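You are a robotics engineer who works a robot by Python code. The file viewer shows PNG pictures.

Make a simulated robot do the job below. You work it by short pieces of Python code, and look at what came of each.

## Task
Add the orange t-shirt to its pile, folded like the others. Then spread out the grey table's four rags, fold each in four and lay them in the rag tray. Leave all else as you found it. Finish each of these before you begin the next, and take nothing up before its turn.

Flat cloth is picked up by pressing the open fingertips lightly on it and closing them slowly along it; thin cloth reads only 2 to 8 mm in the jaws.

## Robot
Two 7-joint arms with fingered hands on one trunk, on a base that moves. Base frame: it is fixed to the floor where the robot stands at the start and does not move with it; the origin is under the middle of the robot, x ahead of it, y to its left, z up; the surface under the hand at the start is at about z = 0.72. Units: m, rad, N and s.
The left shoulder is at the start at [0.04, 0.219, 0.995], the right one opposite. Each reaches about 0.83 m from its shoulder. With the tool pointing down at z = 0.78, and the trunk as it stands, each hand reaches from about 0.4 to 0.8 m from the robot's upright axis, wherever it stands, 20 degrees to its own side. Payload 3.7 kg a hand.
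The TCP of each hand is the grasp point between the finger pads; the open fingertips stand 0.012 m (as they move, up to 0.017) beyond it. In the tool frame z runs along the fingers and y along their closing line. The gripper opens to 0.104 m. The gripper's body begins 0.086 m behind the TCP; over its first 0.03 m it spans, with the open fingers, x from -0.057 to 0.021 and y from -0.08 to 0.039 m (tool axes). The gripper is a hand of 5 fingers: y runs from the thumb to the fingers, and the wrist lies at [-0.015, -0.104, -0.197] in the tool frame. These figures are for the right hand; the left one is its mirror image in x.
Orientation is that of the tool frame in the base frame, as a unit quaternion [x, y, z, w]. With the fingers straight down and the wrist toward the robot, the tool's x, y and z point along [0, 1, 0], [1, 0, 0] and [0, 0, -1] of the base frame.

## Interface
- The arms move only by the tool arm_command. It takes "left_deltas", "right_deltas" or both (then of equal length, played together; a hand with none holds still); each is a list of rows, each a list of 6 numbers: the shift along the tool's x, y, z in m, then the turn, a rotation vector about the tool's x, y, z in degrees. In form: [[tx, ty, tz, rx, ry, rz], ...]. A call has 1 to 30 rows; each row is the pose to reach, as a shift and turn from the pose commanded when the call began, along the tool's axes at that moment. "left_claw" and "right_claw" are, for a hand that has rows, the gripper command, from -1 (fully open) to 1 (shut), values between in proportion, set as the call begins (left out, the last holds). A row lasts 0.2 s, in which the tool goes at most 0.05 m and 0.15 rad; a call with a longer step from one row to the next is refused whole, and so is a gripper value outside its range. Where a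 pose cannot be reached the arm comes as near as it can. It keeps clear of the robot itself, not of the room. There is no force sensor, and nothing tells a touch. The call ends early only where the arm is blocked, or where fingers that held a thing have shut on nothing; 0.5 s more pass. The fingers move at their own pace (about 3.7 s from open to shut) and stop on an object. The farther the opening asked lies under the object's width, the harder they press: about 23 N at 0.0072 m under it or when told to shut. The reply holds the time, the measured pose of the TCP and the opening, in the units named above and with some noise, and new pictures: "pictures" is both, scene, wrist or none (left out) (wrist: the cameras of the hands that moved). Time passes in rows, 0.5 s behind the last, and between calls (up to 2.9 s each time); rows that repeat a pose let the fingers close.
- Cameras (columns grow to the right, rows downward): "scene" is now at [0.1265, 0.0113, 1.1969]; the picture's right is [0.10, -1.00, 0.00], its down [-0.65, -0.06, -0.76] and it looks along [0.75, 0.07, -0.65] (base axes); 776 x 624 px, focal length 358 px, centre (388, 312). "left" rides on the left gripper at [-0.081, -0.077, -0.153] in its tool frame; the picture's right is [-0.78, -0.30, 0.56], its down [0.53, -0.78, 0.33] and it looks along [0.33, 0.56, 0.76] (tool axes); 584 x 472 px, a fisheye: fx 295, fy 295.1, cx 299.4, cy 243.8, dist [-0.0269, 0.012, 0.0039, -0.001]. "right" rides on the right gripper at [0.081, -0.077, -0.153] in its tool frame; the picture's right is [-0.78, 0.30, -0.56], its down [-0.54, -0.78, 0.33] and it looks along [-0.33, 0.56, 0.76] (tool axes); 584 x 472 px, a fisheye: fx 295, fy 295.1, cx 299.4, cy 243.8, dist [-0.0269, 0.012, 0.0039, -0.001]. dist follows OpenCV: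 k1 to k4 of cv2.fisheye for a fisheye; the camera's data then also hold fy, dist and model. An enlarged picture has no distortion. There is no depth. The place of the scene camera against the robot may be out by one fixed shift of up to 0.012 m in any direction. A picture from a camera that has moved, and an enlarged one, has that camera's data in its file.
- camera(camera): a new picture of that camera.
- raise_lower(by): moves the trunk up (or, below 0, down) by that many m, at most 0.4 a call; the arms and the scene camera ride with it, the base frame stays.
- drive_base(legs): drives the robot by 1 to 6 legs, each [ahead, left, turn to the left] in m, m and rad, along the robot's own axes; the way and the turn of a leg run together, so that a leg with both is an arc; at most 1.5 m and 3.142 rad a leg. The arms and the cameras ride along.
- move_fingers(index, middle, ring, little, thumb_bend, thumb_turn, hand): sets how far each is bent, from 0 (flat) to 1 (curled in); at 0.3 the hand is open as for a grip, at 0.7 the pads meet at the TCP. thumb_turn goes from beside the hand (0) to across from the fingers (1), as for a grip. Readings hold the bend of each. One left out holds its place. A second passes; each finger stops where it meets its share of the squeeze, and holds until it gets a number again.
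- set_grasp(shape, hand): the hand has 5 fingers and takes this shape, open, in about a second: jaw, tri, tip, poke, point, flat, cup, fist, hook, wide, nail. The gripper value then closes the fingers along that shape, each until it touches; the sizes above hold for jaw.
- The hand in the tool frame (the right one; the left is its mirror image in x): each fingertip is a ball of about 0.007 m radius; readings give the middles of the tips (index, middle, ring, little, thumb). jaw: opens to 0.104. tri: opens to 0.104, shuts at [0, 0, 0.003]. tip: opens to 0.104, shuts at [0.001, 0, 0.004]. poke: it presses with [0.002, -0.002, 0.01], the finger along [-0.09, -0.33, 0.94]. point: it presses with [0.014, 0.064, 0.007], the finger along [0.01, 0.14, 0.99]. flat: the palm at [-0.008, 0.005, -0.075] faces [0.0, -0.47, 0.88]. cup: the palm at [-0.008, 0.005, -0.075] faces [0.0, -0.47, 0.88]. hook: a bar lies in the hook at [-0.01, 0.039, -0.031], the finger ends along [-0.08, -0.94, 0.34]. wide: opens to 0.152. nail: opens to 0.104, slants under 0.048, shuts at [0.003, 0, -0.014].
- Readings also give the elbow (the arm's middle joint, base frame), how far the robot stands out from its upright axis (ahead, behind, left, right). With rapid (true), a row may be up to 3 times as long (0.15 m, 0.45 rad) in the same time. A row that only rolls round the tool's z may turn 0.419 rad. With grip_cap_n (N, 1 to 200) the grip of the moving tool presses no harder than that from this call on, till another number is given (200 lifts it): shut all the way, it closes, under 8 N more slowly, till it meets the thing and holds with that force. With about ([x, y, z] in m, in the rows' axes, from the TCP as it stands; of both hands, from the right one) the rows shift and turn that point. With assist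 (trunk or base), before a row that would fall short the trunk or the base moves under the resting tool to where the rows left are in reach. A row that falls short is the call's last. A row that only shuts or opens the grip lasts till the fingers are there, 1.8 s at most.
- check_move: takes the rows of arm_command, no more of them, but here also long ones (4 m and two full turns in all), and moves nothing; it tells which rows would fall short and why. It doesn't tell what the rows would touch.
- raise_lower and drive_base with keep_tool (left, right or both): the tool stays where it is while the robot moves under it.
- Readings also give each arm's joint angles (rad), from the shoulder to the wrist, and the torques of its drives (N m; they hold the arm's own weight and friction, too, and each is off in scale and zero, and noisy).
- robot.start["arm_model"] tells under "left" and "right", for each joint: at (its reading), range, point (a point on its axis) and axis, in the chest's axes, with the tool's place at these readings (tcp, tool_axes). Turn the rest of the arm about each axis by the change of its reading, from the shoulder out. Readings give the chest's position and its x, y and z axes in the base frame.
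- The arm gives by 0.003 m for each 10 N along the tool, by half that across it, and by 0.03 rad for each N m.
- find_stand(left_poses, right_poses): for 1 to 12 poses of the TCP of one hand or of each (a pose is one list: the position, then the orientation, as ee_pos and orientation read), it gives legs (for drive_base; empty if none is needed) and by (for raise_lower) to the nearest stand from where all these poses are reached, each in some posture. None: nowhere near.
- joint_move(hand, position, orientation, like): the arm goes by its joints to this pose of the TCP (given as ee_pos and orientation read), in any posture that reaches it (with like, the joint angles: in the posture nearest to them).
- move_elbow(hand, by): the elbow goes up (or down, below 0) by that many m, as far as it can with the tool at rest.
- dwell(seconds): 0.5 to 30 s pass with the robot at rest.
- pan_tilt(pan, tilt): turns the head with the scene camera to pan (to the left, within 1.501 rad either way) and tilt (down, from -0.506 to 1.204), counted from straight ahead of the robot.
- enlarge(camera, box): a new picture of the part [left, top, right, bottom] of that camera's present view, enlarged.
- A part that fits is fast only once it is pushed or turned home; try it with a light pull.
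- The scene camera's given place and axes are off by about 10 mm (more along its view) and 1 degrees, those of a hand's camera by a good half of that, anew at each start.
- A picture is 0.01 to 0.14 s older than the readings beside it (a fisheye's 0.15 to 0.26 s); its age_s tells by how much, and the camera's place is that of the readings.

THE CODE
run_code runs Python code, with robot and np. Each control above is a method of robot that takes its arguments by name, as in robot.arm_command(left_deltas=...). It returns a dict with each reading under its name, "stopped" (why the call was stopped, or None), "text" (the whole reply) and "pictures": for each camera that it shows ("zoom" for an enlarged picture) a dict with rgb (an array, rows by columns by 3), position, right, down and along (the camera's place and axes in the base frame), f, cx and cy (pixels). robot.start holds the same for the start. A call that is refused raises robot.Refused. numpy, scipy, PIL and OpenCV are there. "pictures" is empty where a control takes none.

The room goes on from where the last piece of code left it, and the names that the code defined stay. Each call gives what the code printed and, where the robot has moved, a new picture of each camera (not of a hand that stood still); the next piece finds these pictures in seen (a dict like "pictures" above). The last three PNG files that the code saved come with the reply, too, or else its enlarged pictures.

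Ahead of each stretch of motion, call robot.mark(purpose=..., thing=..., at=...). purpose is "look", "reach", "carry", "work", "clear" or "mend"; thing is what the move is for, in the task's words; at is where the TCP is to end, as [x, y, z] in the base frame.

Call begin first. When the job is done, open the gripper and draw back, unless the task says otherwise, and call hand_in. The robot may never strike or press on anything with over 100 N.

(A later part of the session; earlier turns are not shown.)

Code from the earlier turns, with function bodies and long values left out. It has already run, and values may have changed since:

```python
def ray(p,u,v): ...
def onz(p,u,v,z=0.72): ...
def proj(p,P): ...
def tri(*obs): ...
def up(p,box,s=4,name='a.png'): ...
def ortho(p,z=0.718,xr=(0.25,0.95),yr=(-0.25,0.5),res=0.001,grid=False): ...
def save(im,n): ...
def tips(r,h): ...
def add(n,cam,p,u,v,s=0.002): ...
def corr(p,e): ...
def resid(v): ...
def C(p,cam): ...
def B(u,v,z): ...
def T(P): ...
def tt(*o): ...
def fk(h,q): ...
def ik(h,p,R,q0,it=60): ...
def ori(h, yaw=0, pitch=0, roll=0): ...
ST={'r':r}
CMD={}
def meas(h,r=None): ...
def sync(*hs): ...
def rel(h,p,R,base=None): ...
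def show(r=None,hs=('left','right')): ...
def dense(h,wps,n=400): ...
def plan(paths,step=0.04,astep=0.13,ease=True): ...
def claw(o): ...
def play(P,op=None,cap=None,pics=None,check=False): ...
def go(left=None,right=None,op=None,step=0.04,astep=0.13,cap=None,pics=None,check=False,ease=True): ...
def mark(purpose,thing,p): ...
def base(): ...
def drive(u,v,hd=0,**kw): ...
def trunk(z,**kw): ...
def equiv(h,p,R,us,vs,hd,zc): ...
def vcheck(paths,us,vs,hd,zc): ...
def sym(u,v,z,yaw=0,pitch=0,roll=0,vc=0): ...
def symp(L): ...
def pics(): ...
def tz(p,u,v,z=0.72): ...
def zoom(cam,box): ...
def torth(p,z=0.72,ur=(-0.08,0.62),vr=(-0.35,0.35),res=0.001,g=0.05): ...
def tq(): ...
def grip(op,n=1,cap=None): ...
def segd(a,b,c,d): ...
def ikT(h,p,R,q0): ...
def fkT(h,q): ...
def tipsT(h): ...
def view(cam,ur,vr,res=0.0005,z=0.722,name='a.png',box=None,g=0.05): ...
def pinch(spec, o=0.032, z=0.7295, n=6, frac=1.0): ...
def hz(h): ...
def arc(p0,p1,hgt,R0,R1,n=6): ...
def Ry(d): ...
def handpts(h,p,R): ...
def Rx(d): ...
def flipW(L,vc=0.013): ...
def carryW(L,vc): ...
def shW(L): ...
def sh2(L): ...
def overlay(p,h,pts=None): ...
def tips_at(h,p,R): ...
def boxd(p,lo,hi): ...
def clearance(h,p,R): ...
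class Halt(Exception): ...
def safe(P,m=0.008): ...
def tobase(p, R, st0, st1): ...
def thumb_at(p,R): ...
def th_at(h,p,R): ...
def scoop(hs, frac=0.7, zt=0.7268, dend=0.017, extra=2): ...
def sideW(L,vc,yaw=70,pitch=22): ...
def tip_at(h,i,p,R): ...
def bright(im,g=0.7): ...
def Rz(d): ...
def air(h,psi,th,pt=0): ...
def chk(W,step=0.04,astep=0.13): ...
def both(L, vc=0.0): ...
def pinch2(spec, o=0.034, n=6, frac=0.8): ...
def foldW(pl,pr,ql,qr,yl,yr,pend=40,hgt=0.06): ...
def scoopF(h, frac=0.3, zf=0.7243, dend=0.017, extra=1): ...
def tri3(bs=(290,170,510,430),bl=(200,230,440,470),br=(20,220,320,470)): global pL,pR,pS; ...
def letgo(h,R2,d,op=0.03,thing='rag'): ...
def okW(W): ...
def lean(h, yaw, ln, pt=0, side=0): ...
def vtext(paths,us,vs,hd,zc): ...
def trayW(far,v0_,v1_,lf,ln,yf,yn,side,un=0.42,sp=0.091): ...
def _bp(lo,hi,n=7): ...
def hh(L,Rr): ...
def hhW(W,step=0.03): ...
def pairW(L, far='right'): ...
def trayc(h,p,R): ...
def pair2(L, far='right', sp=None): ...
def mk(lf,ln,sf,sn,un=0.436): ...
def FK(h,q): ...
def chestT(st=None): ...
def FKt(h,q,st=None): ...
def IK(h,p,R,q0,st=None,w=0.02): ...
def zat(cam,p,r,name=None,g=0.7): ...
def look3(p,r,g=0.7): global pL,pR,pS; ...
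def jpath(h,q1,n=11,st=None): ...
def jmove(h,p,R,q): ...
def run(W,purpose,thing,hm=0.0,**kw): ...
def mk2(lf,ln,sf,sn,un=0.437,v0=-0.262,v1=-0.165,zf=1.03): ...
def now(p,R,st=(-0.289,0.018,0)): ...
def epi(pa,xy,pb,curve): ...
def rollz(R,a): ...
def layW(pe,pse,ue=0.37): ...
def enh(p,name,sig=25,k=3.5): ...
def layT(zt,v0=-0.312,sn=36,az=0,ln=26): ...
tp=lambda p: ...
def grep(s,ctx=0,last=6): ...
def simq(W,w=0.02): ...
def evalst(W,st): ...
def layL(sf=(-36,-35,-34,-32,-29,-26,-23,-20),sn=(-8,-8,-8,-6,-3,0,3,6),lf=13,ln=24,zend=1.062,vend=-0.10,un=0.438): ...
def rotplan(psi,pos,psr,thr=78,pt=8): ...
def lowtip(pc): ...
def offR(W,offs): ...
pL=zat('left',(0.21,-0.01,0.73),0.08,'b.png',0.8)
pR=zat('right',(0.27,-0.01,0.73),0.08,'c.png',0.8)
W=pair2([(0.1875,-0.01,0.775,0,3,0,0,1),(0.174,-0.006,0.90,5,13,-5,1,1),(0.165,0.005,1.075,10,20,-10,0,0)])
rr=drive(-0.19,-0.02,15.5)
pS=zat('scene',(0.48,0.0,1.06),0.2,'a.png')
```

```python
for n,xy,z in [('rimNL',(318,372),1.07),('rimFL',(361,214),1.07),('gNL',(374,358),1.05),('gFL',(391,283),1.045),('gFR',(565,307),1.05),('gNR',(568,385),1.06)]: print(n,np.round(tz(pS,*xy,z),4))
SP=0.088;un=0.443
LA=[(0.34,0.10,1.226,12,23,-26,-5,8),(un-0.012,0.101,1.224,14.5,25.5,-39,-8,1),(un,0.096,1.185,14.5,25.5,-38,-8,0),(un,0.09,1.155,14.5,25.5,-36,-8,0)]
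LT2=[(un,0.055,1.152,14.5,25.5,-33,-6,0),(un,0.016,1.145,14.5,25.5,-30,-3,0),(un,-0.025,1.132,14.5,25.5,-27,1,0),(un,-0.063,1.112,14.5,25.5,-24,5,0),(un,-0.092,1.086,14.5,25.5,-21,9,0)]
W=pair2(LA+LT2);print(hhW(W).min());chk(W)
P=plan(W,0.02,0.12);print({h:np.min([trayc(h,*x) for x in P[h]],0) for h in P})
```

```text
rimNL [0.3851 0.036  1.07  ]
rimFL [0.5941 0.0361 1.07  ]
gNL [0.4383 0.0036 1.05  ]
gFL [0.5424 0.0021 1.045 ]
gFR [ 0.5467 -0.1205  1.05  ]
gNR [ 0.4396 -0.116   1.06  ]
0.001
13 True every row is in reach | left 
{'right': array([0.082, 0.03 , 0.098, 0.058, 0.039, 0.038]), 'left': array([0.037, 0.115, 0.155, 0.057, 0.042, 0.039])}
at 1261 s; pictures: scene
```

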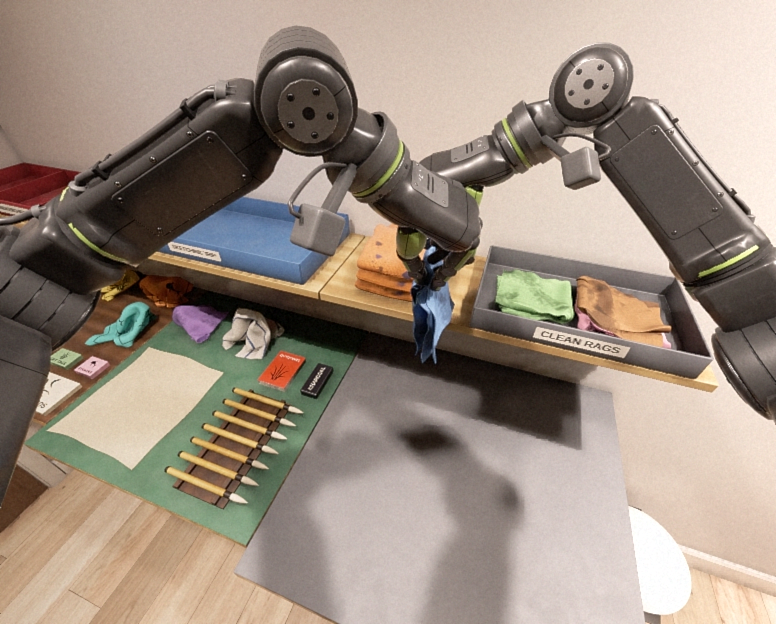

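```python
SP=0.089
LA=[r[:3]+((14,) if r[3]==14.5 else (r[3],))+r[4:] for r in LA];LT2=[r[:3]+(14,)+r[4:] for r in LT2]
W=pair2(LA+LT2);print(hhW(W).min());chk(W)
rr=run(pair2(LA),'carry','blue rag',step=0.025,hm=0.002)
for h in ('left','right'): print(CMD[h][0],np.array(rr[h+'_fingertips'])[[0,1,4],1],rr[h+'_joint angles'])
look3((0.48,0.075,1.09),0.11)
```

```text
0.002
13 True every row is in reach | left 
[0.443 0.09  1.155] [ 0.0029  0.0054 -0.0108] [1.73, -0.017, -1.347, 0.641, 1.841, -1.278, -1.367]
[0.532 0.09  1.157] [ 0.0003  0.0008 -0.0141] [1.395, 0.237, -0.599, 0.571, 1.763, -1.129, -1.302]
at 1265 s; pictures: scene, right, left, a.png, b.png, c.png
```

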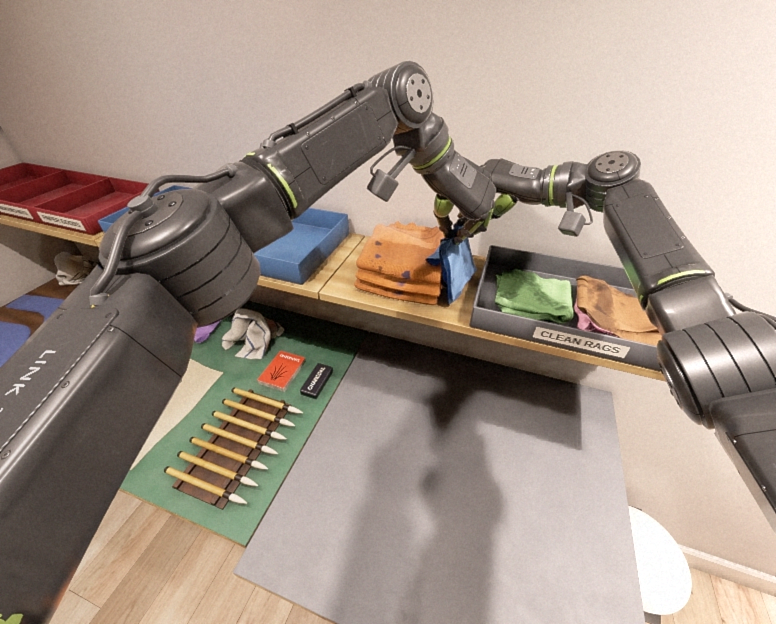

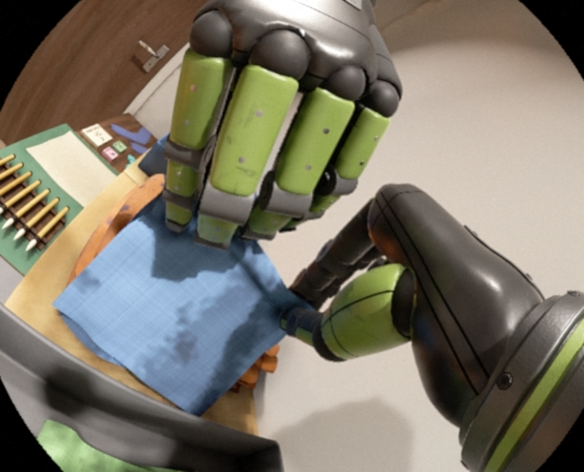

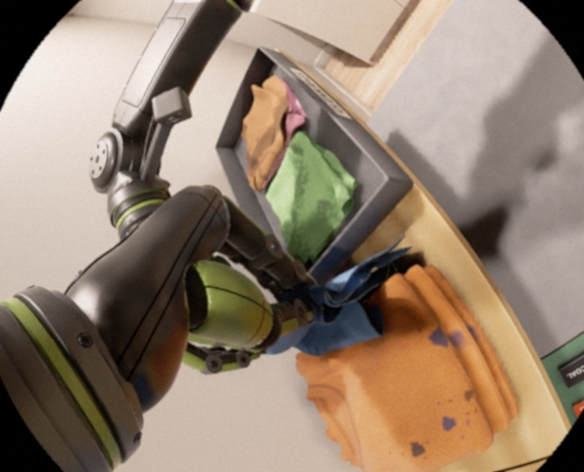

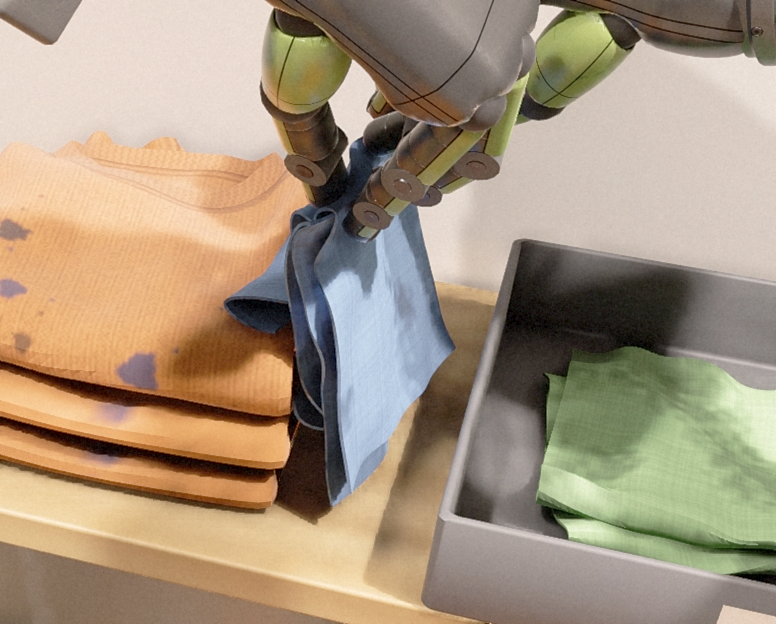

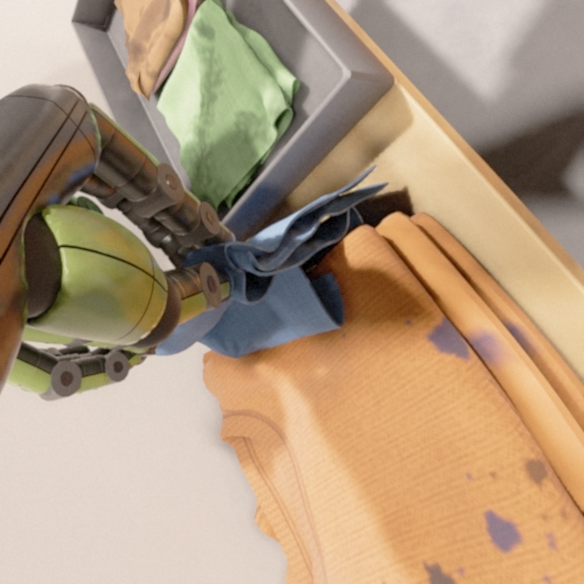

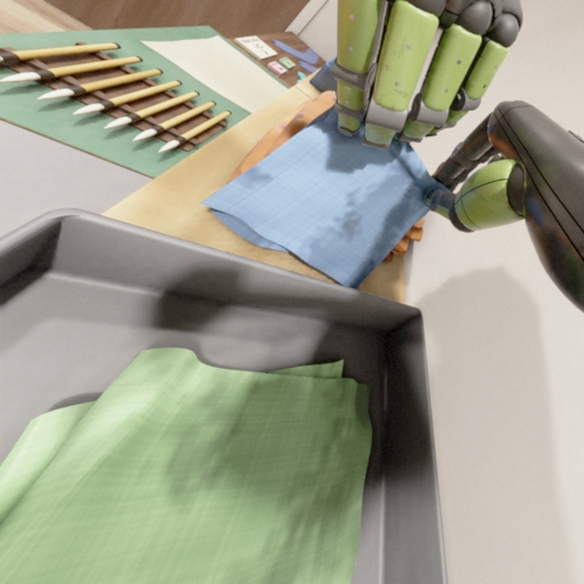

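```python
rr=run(pair2([(un,0.058,1.156,14,25.5,-33,-6,0),(un,0.02,1.149,14,25.5,-30,-3,0)]),'carry','blue rag',step=0.018,hm=0.002)
look3((0.48,0.04,1.09),0.1)
```

```text
at 1266 s; pictures: scene, right, left, a.png, b.png, c.png
```

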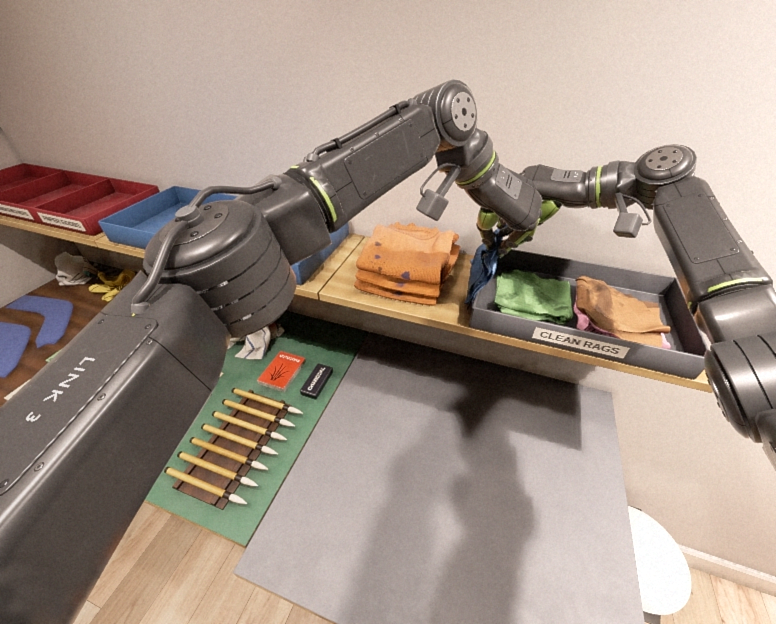

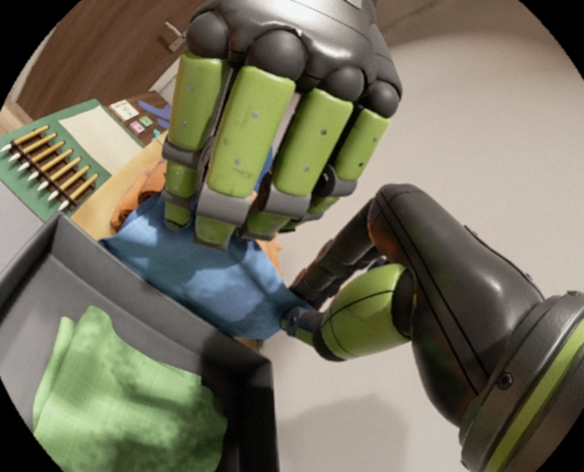

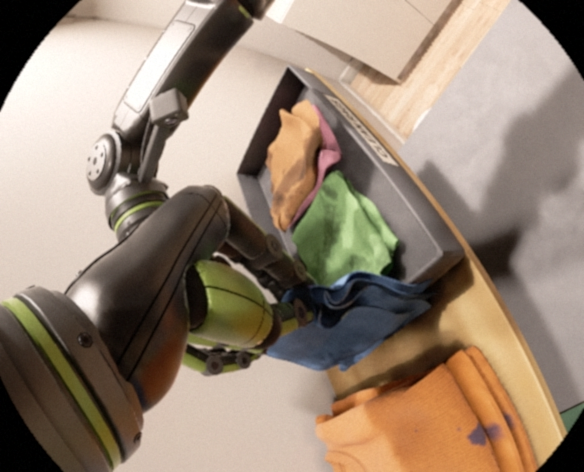

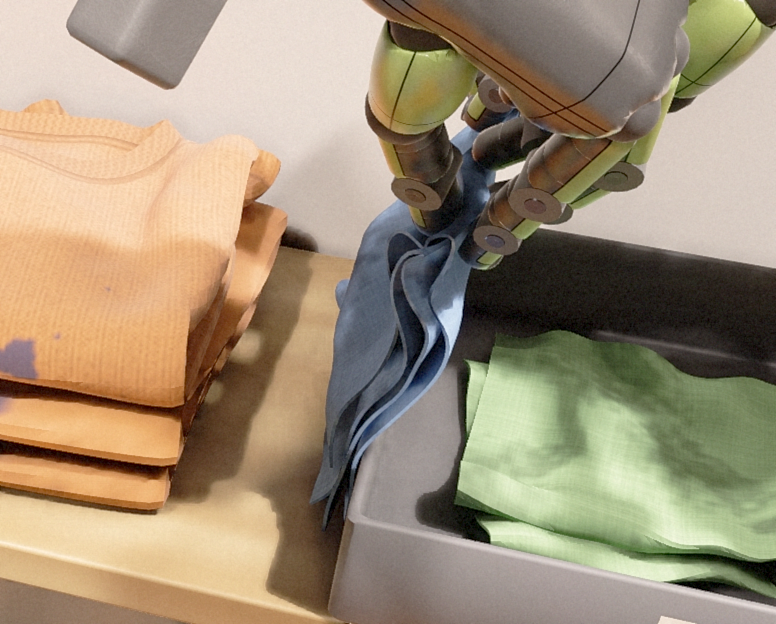

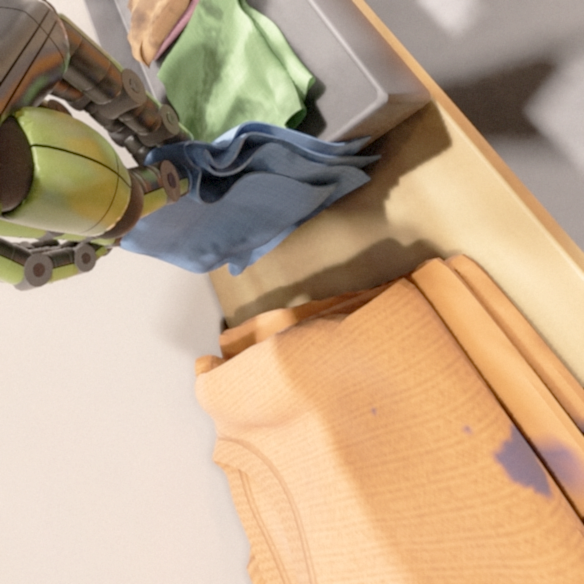

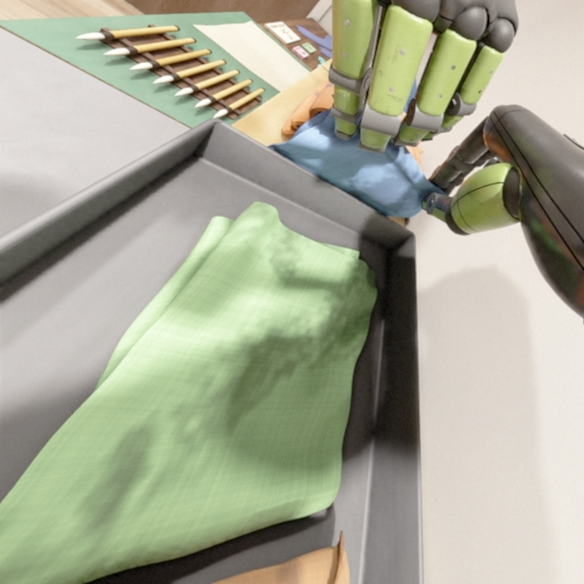

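```python
LT3=[(un,-0.022,1.133,14,25.5,-27,1,0),(un+0.001,-0.061,1.111,14,25.5,-24,5,0),(un+0.001,-0.091,1.085,14,25.5,-21,10,0)]
rr=run(pair2(LT3),'carry','blue rag',step=0.018,hm=0.002)
for h in ('left','right'): print(CMD[h][0],np.array(rr[h+'_fingertips'])[[0,1,4],1],rr[h+'_joint angles'])
look3((0.48,-0.04,1.065),0.1,0.6)
```

```text
[ 0.444 -0.091  1.085] [ 0.0029  0.0054 -0.0107] [1.56, -0.278, -1.386, 0.541, 1.991, -0.913, -1.332]
[ 0.533 -0.091  1.087] [ 0.0003  0.0008 -0.0145] [1.306, 0.55, -0.66, 0.698, 1.744, -1.353, -1.382]
at 1268 s; pictures: scene, right, left, a.png, b.png, c.png
```

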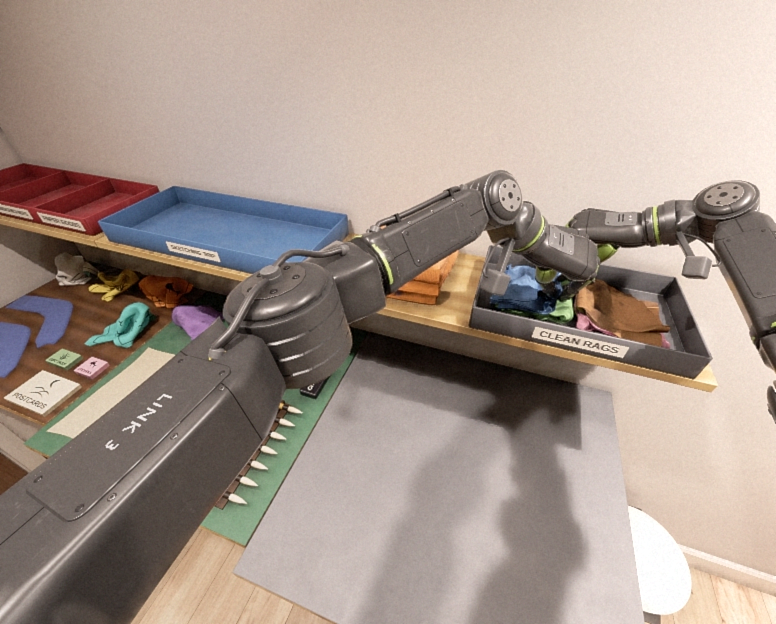

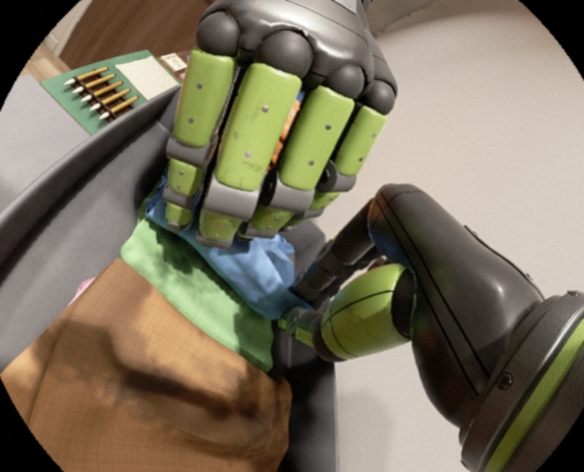

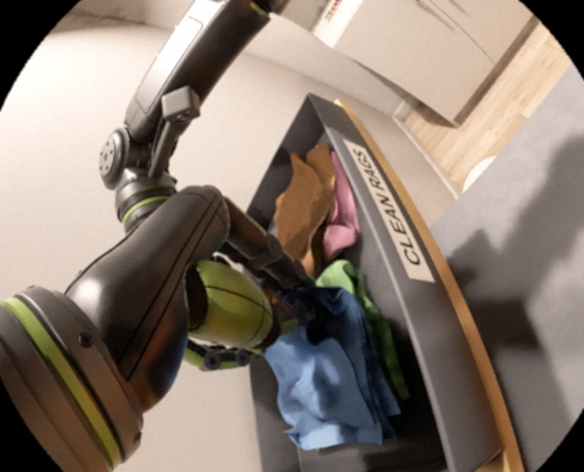

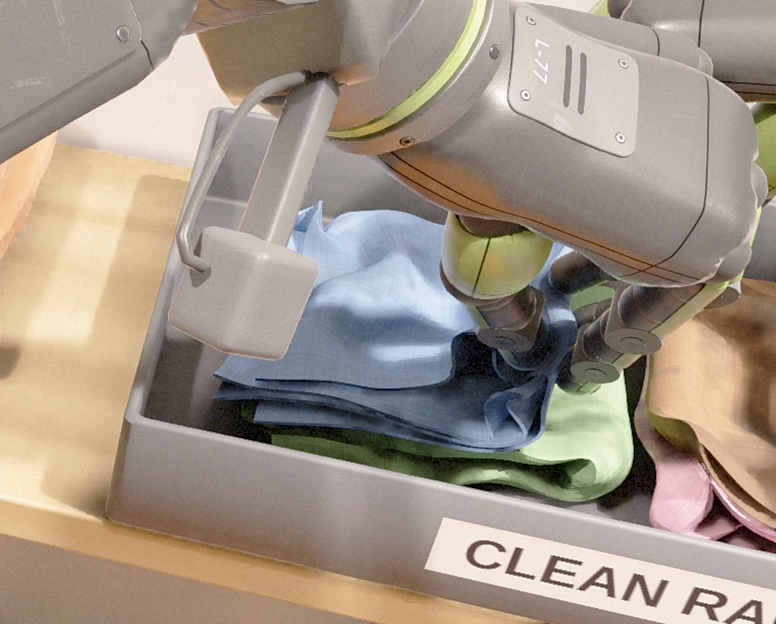

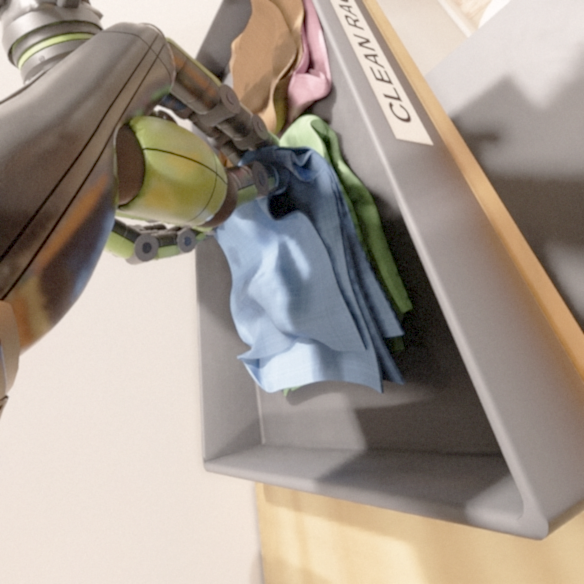

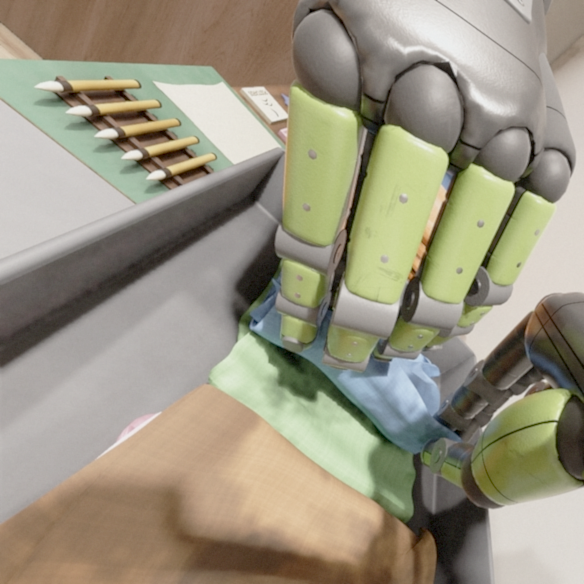

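```python
P={}
for h in ('left','right'):
    p,R=CMD[h];e=-0.003 if h=='left' else 0
    P[h]=[(p+[du,dv,dz+e],R) for du,dv,dz in [(0,-0.001,-0.001),(0,-0.004,-0.002),(0,-0.009,-0.001),(0,-0.015,0.001),(0,-0.021,0.003),(0,-0.025,0.009),(-0.001,-0.025,0.022),(-0.003,-0.02,0.042)]]
for i,d in ((6,(-0.004,0.002,0)),(7,(-0.018,0.012,0))): P['left'][i]=(P['left'][i][0]+d,P['left'][i][1])
print(min(hh(a,b) for a,b in zip(P['left'],P['right'])),{h:np.min([trayc(h,*x) for x in P[h]],0) for h in P});r=play(P,check=True)
if 'every row' in r['text']:
    mark('clear','blue rag',P['right'][-1][0]);rr=play(P,{'left':0.026,'right':0.026})
    look3((0.48,-0.06,1.065),0.11,0.6)
```

```text
0.0031117038772246093 {'left': array([0.031, 0.112, 0.135, 0.067, 0.035, 0.088]), 'right': array([0.08 , 0.026, 0.092, 0.096, 0.036, 0.148])}
8 rows: every row is in reach
left fingertips at the last pose, as now bent (base frame): [[0.717, -0.019, 1.119], [0.732, -0.022, 1.126], [0.746, -0.016, 1.137], [0.755, -0.015, 1.154], [0.725, -0.005, 1.121]]
right fingertips at the last pose, as now bent (base frame): [[0.825, -0.036, 1.126], [0.838, -0.037, 1.129], [0.853, -0.044, 1.136], [0.863, -0.048, 1.152], [0.827, -0.05, 1.122]]
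at 1271 s; pictures: scene, right, left, a.png, b.png, c.png
```

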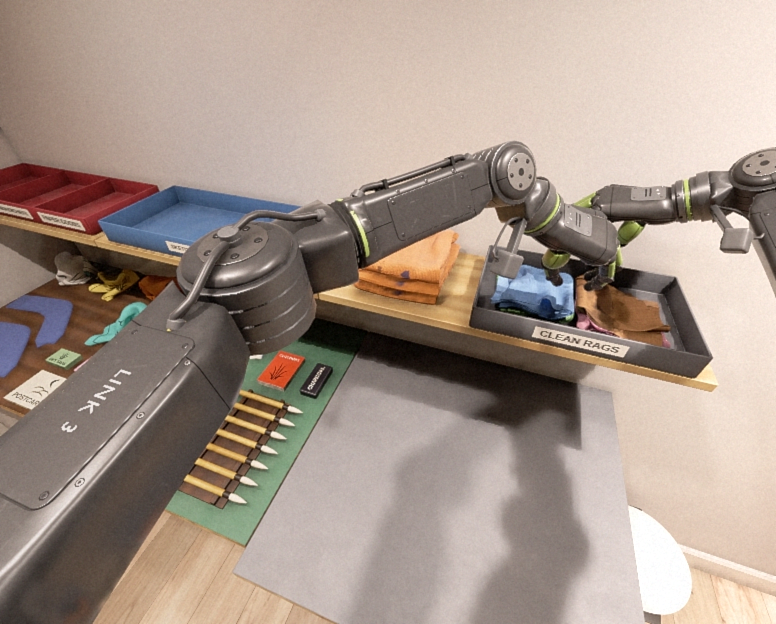

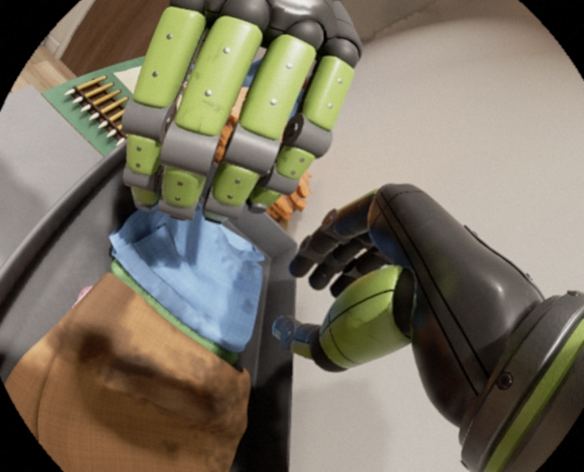

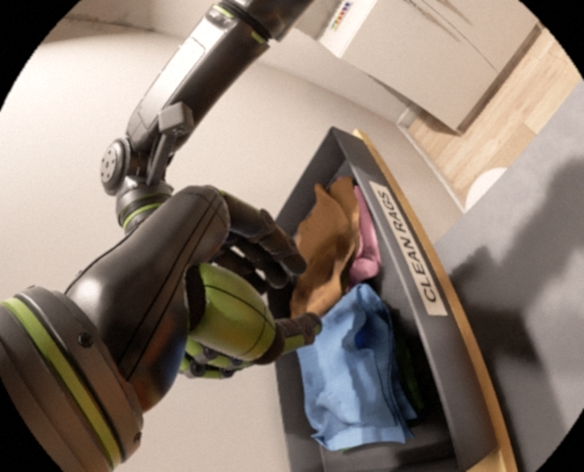

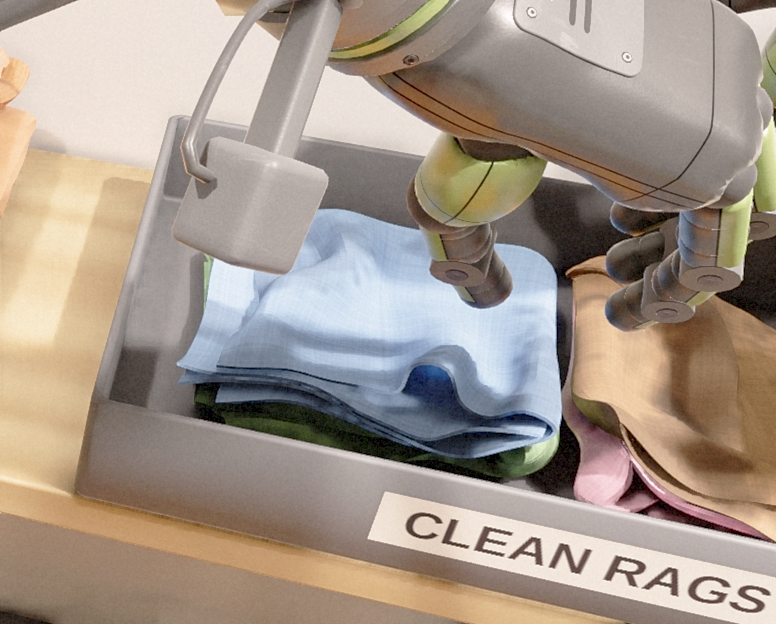

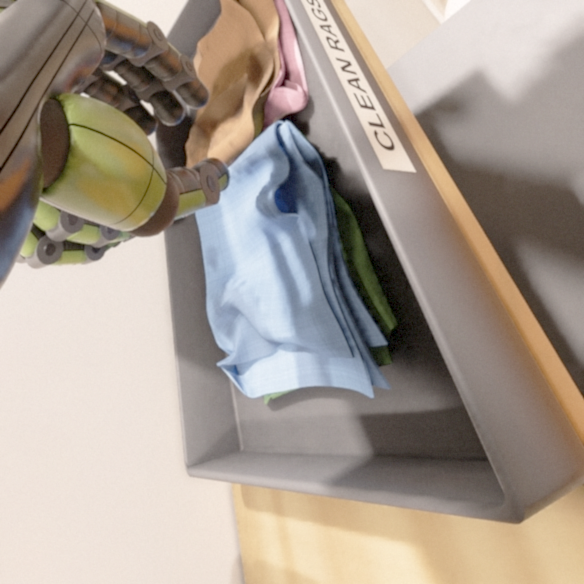

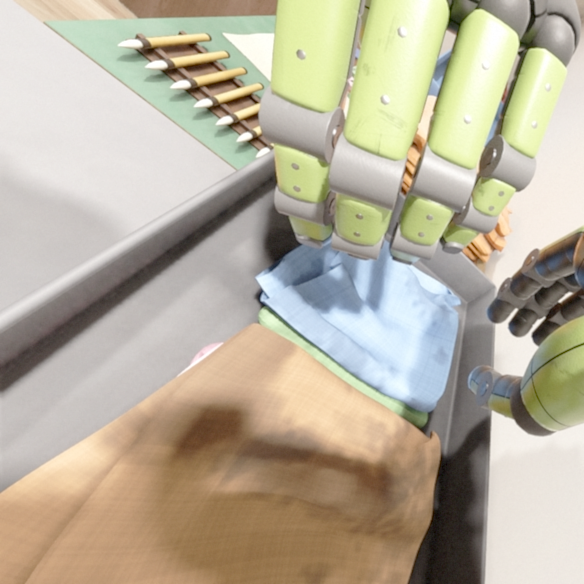

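```python
print('ripple',tt((pS,432,348),(pL,275,192),(pR,343,265)),'fold near',tt((pS,557,430),(pL,283,120),(pR,256,277)))
LT=[(0.434,-0.094,1.118,14,25.5,-19,7,0),(0.441,-0.087,1.095,14,25,-16,5,0),(0.442,-0.087,1.067,14,25,-14,4,0)]
W=pair2(LT,sp=0.09)
W['right']=[(p+[0,0,0.002],R) for p,R in W['right']]
print(hhW(W));chk(W)
P=plan(W,0.02,0.12);print({h:np.min([trayc(h,*x) for x in P[h]],0) for h in P})
for h in W:
    p,R=W[h][-1];print(h,np.round(p+np.array(ST['r'][h+'_fingertips'])@R.T,4))
```

```text
ripple (array([ 0.4447, -0.0756,  1.0748]), array([0.0051, 0.0077, 0.0032])) fold near (array([ 0.4186, -0.1122,  1.0728]), array([0.0015, 0.0022, 0.0014]))
[0.004 0.006 0.007]
2 True every row is in reach | left 
{'right': array([0.081, 0.021, 0.106, 0.087, 0.026, 0.136]), 'left': array([0.025, 0.113, 0.154, 0.061, 0.026, 0.092])}
right [[ 0.5269 -0.0662  1.0703]
 [ 0.5437 -0.0669  1.0747]
 [ 0.558  -0.0681  1.0822]
 [ 0.571  -0.0715  1.098 ]
 [ 0.5334 -0.106   1.063 ]]
left [[ 0.4376 -0.1077  1.063 ]
 [ 0.4537 -0.1074  1.0697]
 [ 0.4663 -0.107   1.0802]
 [ 0.4757 -0.1074  1.0969]
 [ 0.444  -0.0666  1.0632]]
at 1271 s; pictures: scene
```

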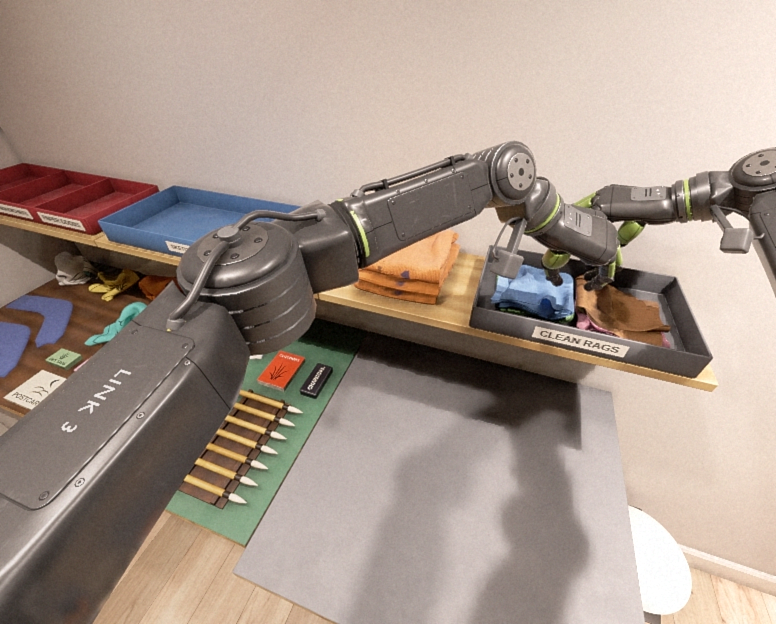

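```python
LT=[(0.434,-0.095,1.118,14,25.5,-19,7,0),(0.441,-0.089,1.095,14,25,-16,5,0),(0.442,-0.088,1.061,14,25,-14,4,0)]
W=pair2(LT,sp=0.09)
W['right']=[(p+[0,0.003,0.002],R) for p,R in W['right']]
rr=run(W,'work','blue rag',step=0.015,hm=0.002)
print({h:np.round((meas(h)[0]-CMD[h][0])*1000,1) for h in W})
look3((0.48,-0.06,1.06),0.11,0.6)
```

```text
{'right': array([-1.2, -0.1,  0.4]), 'left': array([-0.5, -0.2,  0.6])}
at 1274 s; pictures: scene, right, left, a.png, b.png, c.png
```

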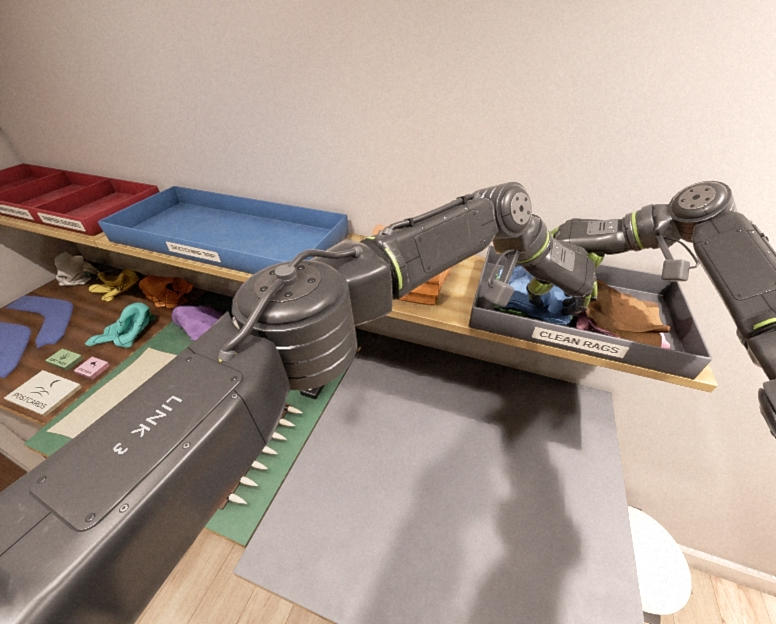

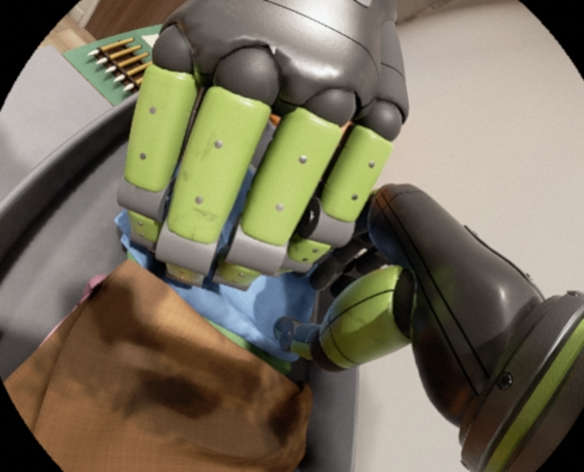

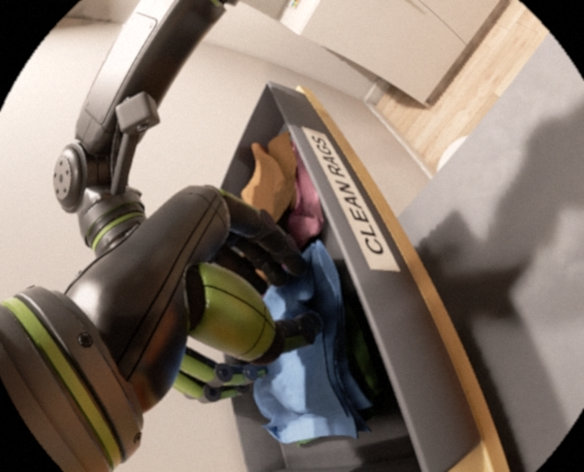

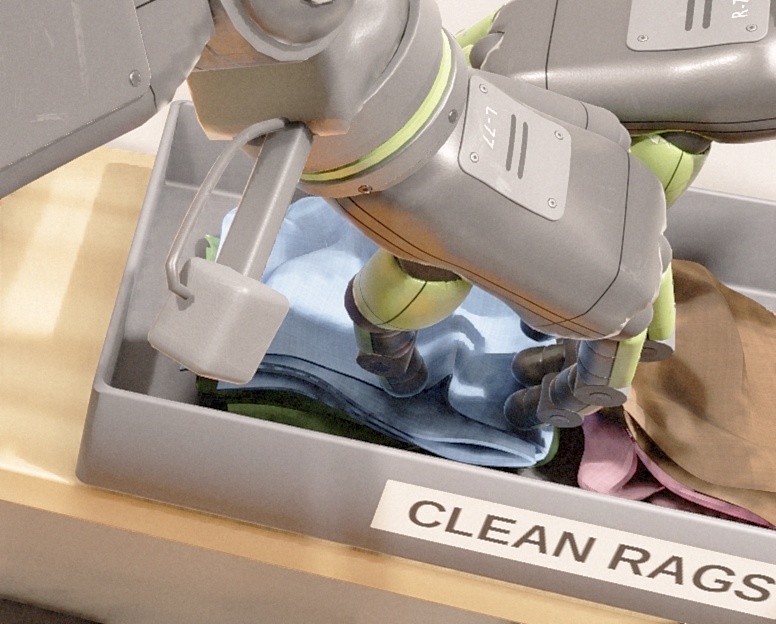

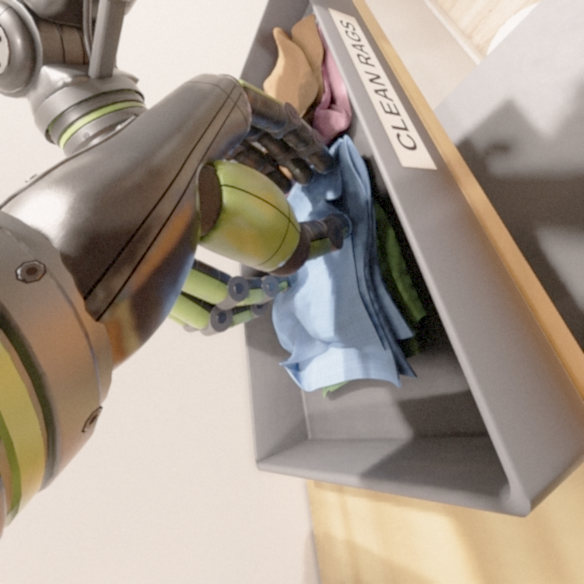

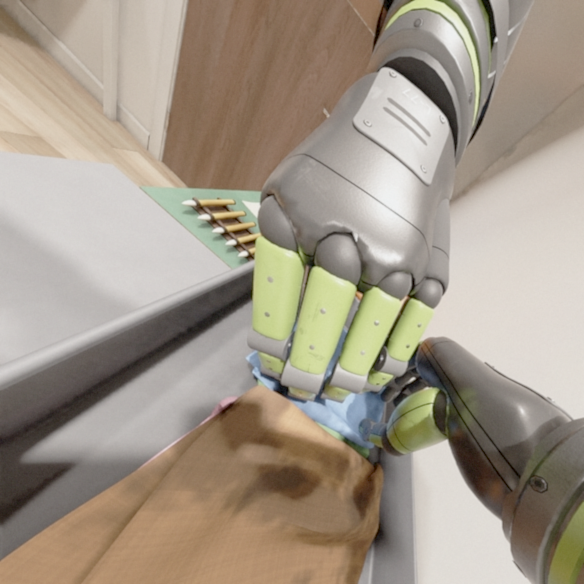

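```python
W1={'left':[((0.44,-0.086,1.098),CMD['left'][1]),((0.408,-0.04,1.14),lean('left',84,23,0,2))],
    'right':[((0.532,-0.085,1.101),CMD['right'][1]),((0.51,-0.1,1.145),lean('right',88,14,2,-12))]}
W2={'left':[((0.30,0.08,1.135),lean('left',48,14,8,0)),((0.215,0.21,1.04),ori('left',8,16))],
    'right':[((0.39,-0.14,1.145),lean('right',68,12,8,-8)),((0.265,-0.13,1.03),ori('right',40,16))]}
W={h:W1[h]+W2[h] for h in W1};print(hhW(W));chk(W)
P=plan(W,0.04,0.12);print({h:np.min([trayc(h,*x) for x in P[h]],0) for h in P})
o=simq(W);print({h:np.round(o[h][-1],2).tolist() for h in o})
```

```text
[0.007 0.008 0.012 0.017 0.021 0.028 0.059 0.089 0.111 0.129 0.15  0.173
 0.197 0.222 0.224 0.22 ]
13 True every row is in reach | left 
{'left': array([0.035, 0.115, 0.156, 0.061, 0.041, 0.061]), 'right': array([0.043, 0.028, 0.119, 0.088, 0.04 , 0.135])}
{'left': [1.67, 0.99, -1.79, 2.34, 0.63, -0.98, 1.28, 1.24, 0.0], 'right': [0.58, 1.39, -0.69, 2.44, 0.82, -0.87, 0.75, 1.18, 0.0]}
at 1274 s; pictures: scene
```

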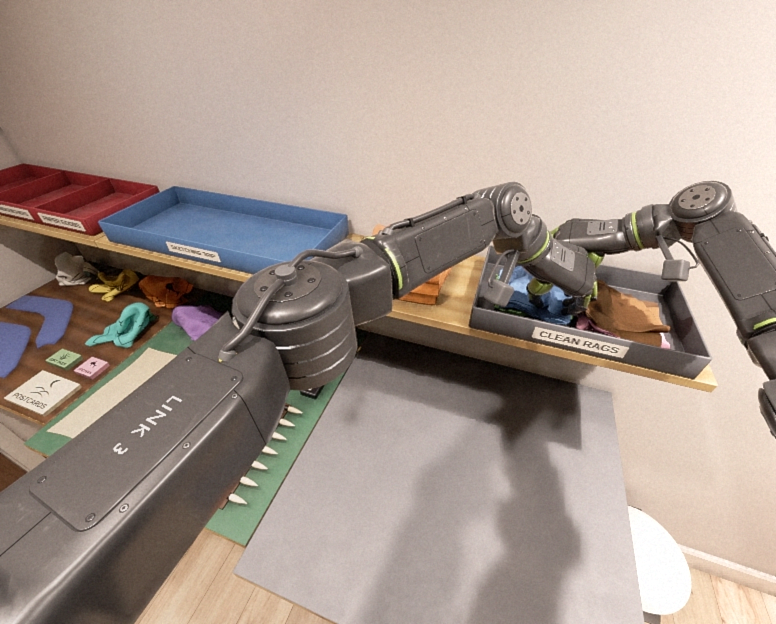

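```python
P=plan(W,0.04,0.12)
mark('clear','blue rag',P['right'][-1][0])
rr=play({h:P[h][:5] for h in P})
if not rr['stopped']: rr=play({h:P[h][5:] for h in P},{'left':0.104,'right':0.104})
print(rr['left_opening'],rr['right_opening'],rr['left_joint angles'],rr['right_joint angles'])
pS=zat('scene',(0.49,-0.12,1.05),0.17,'a.png',0.9)
pL=zat('left',(0.48,-0.07,1.05),0.14,'b.png',0.9);pR=zat('scene',(0.5,0.18,1.07),0.12,'c.png',0.9)
```

```text
0.0986 0.0963 [1.806, 0.958, -1.946, 2.339, 0.606, -0.941, 1.361] [0.585, 1.407, -0.693, 2.438, 0.827, -0.843, 0.749]
at 1280 s; pictures: scene, right, left, a.png, b.png, c.png
```

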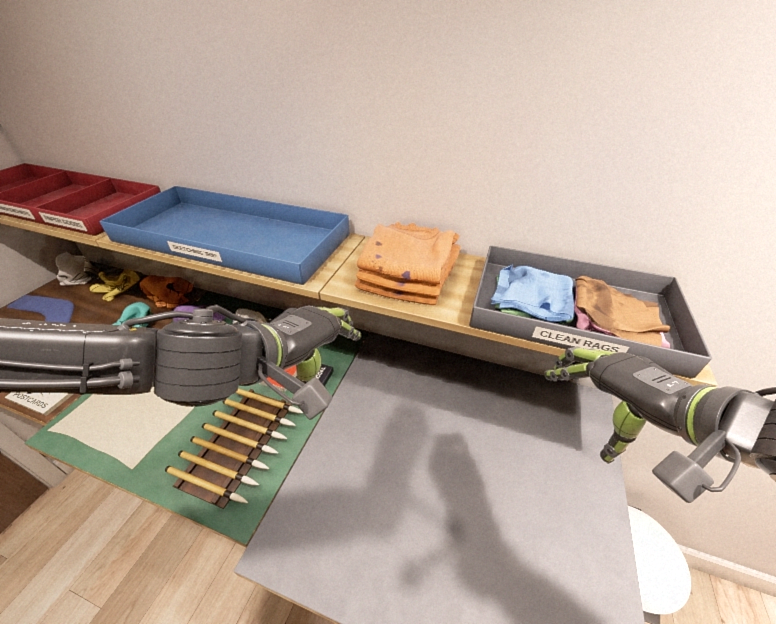

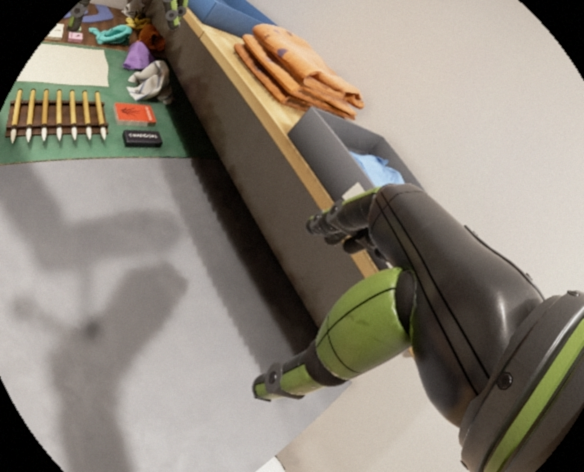

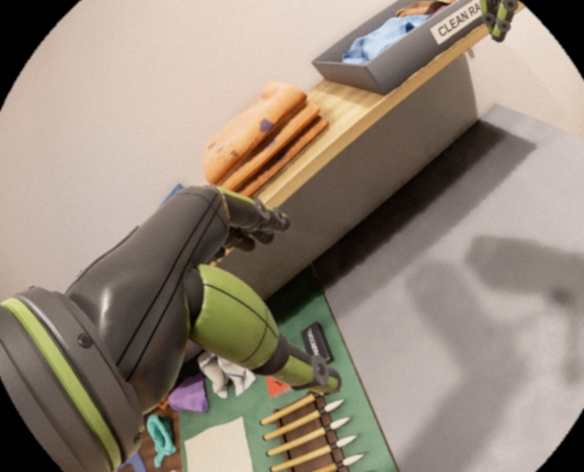

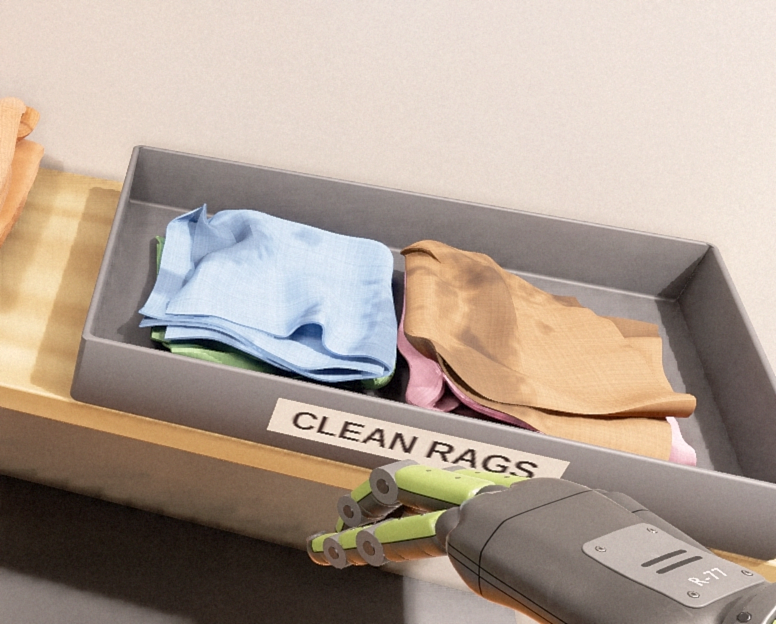

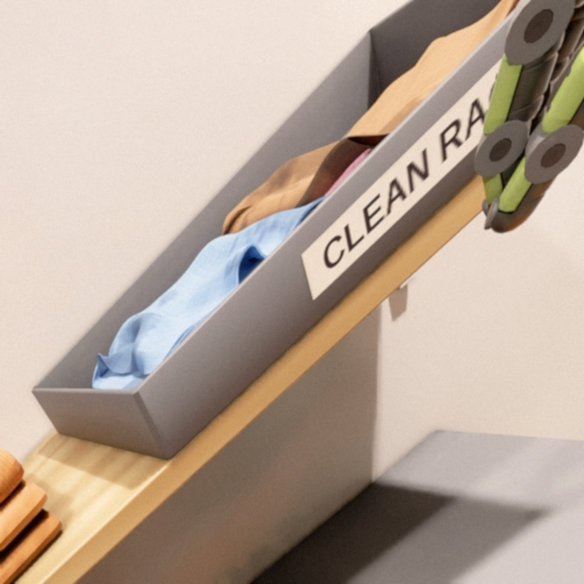

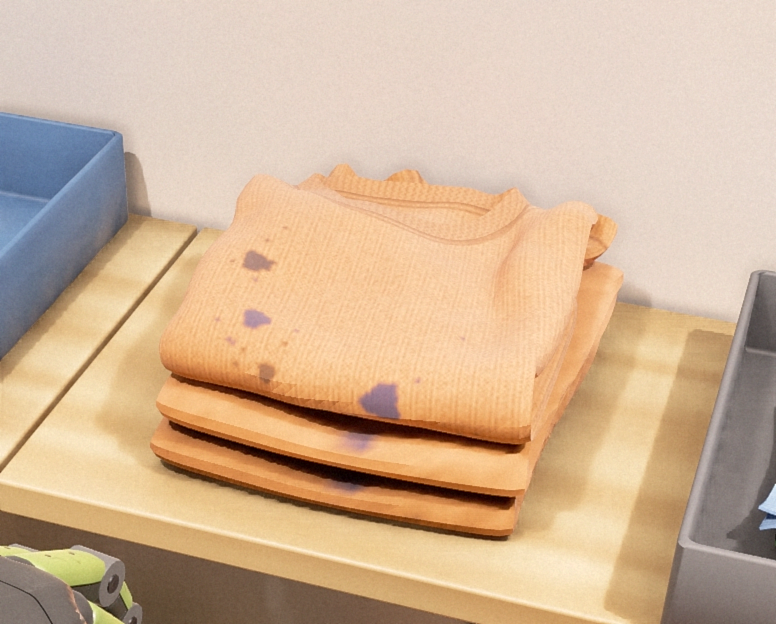

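```python
r = robot.camera(camera="scene")
from PIL import Image
Image.fromarray(r["pictures"]["scene"]["rgb"]).save("final_scene.png")
print(r["text"][:1200])
```

```text
taken
at 1282 s; pictures: final_scene.png
```

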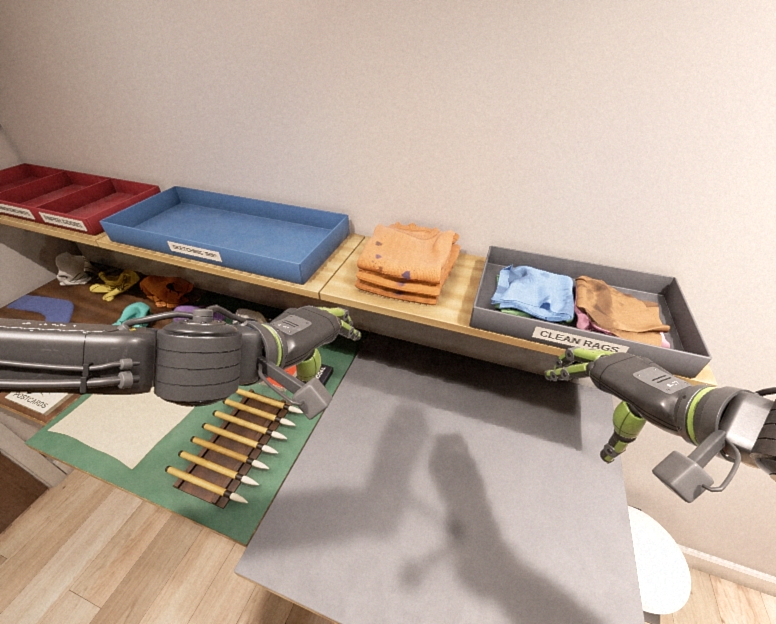

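Request:
hand_in()

```text
Handed in.
```

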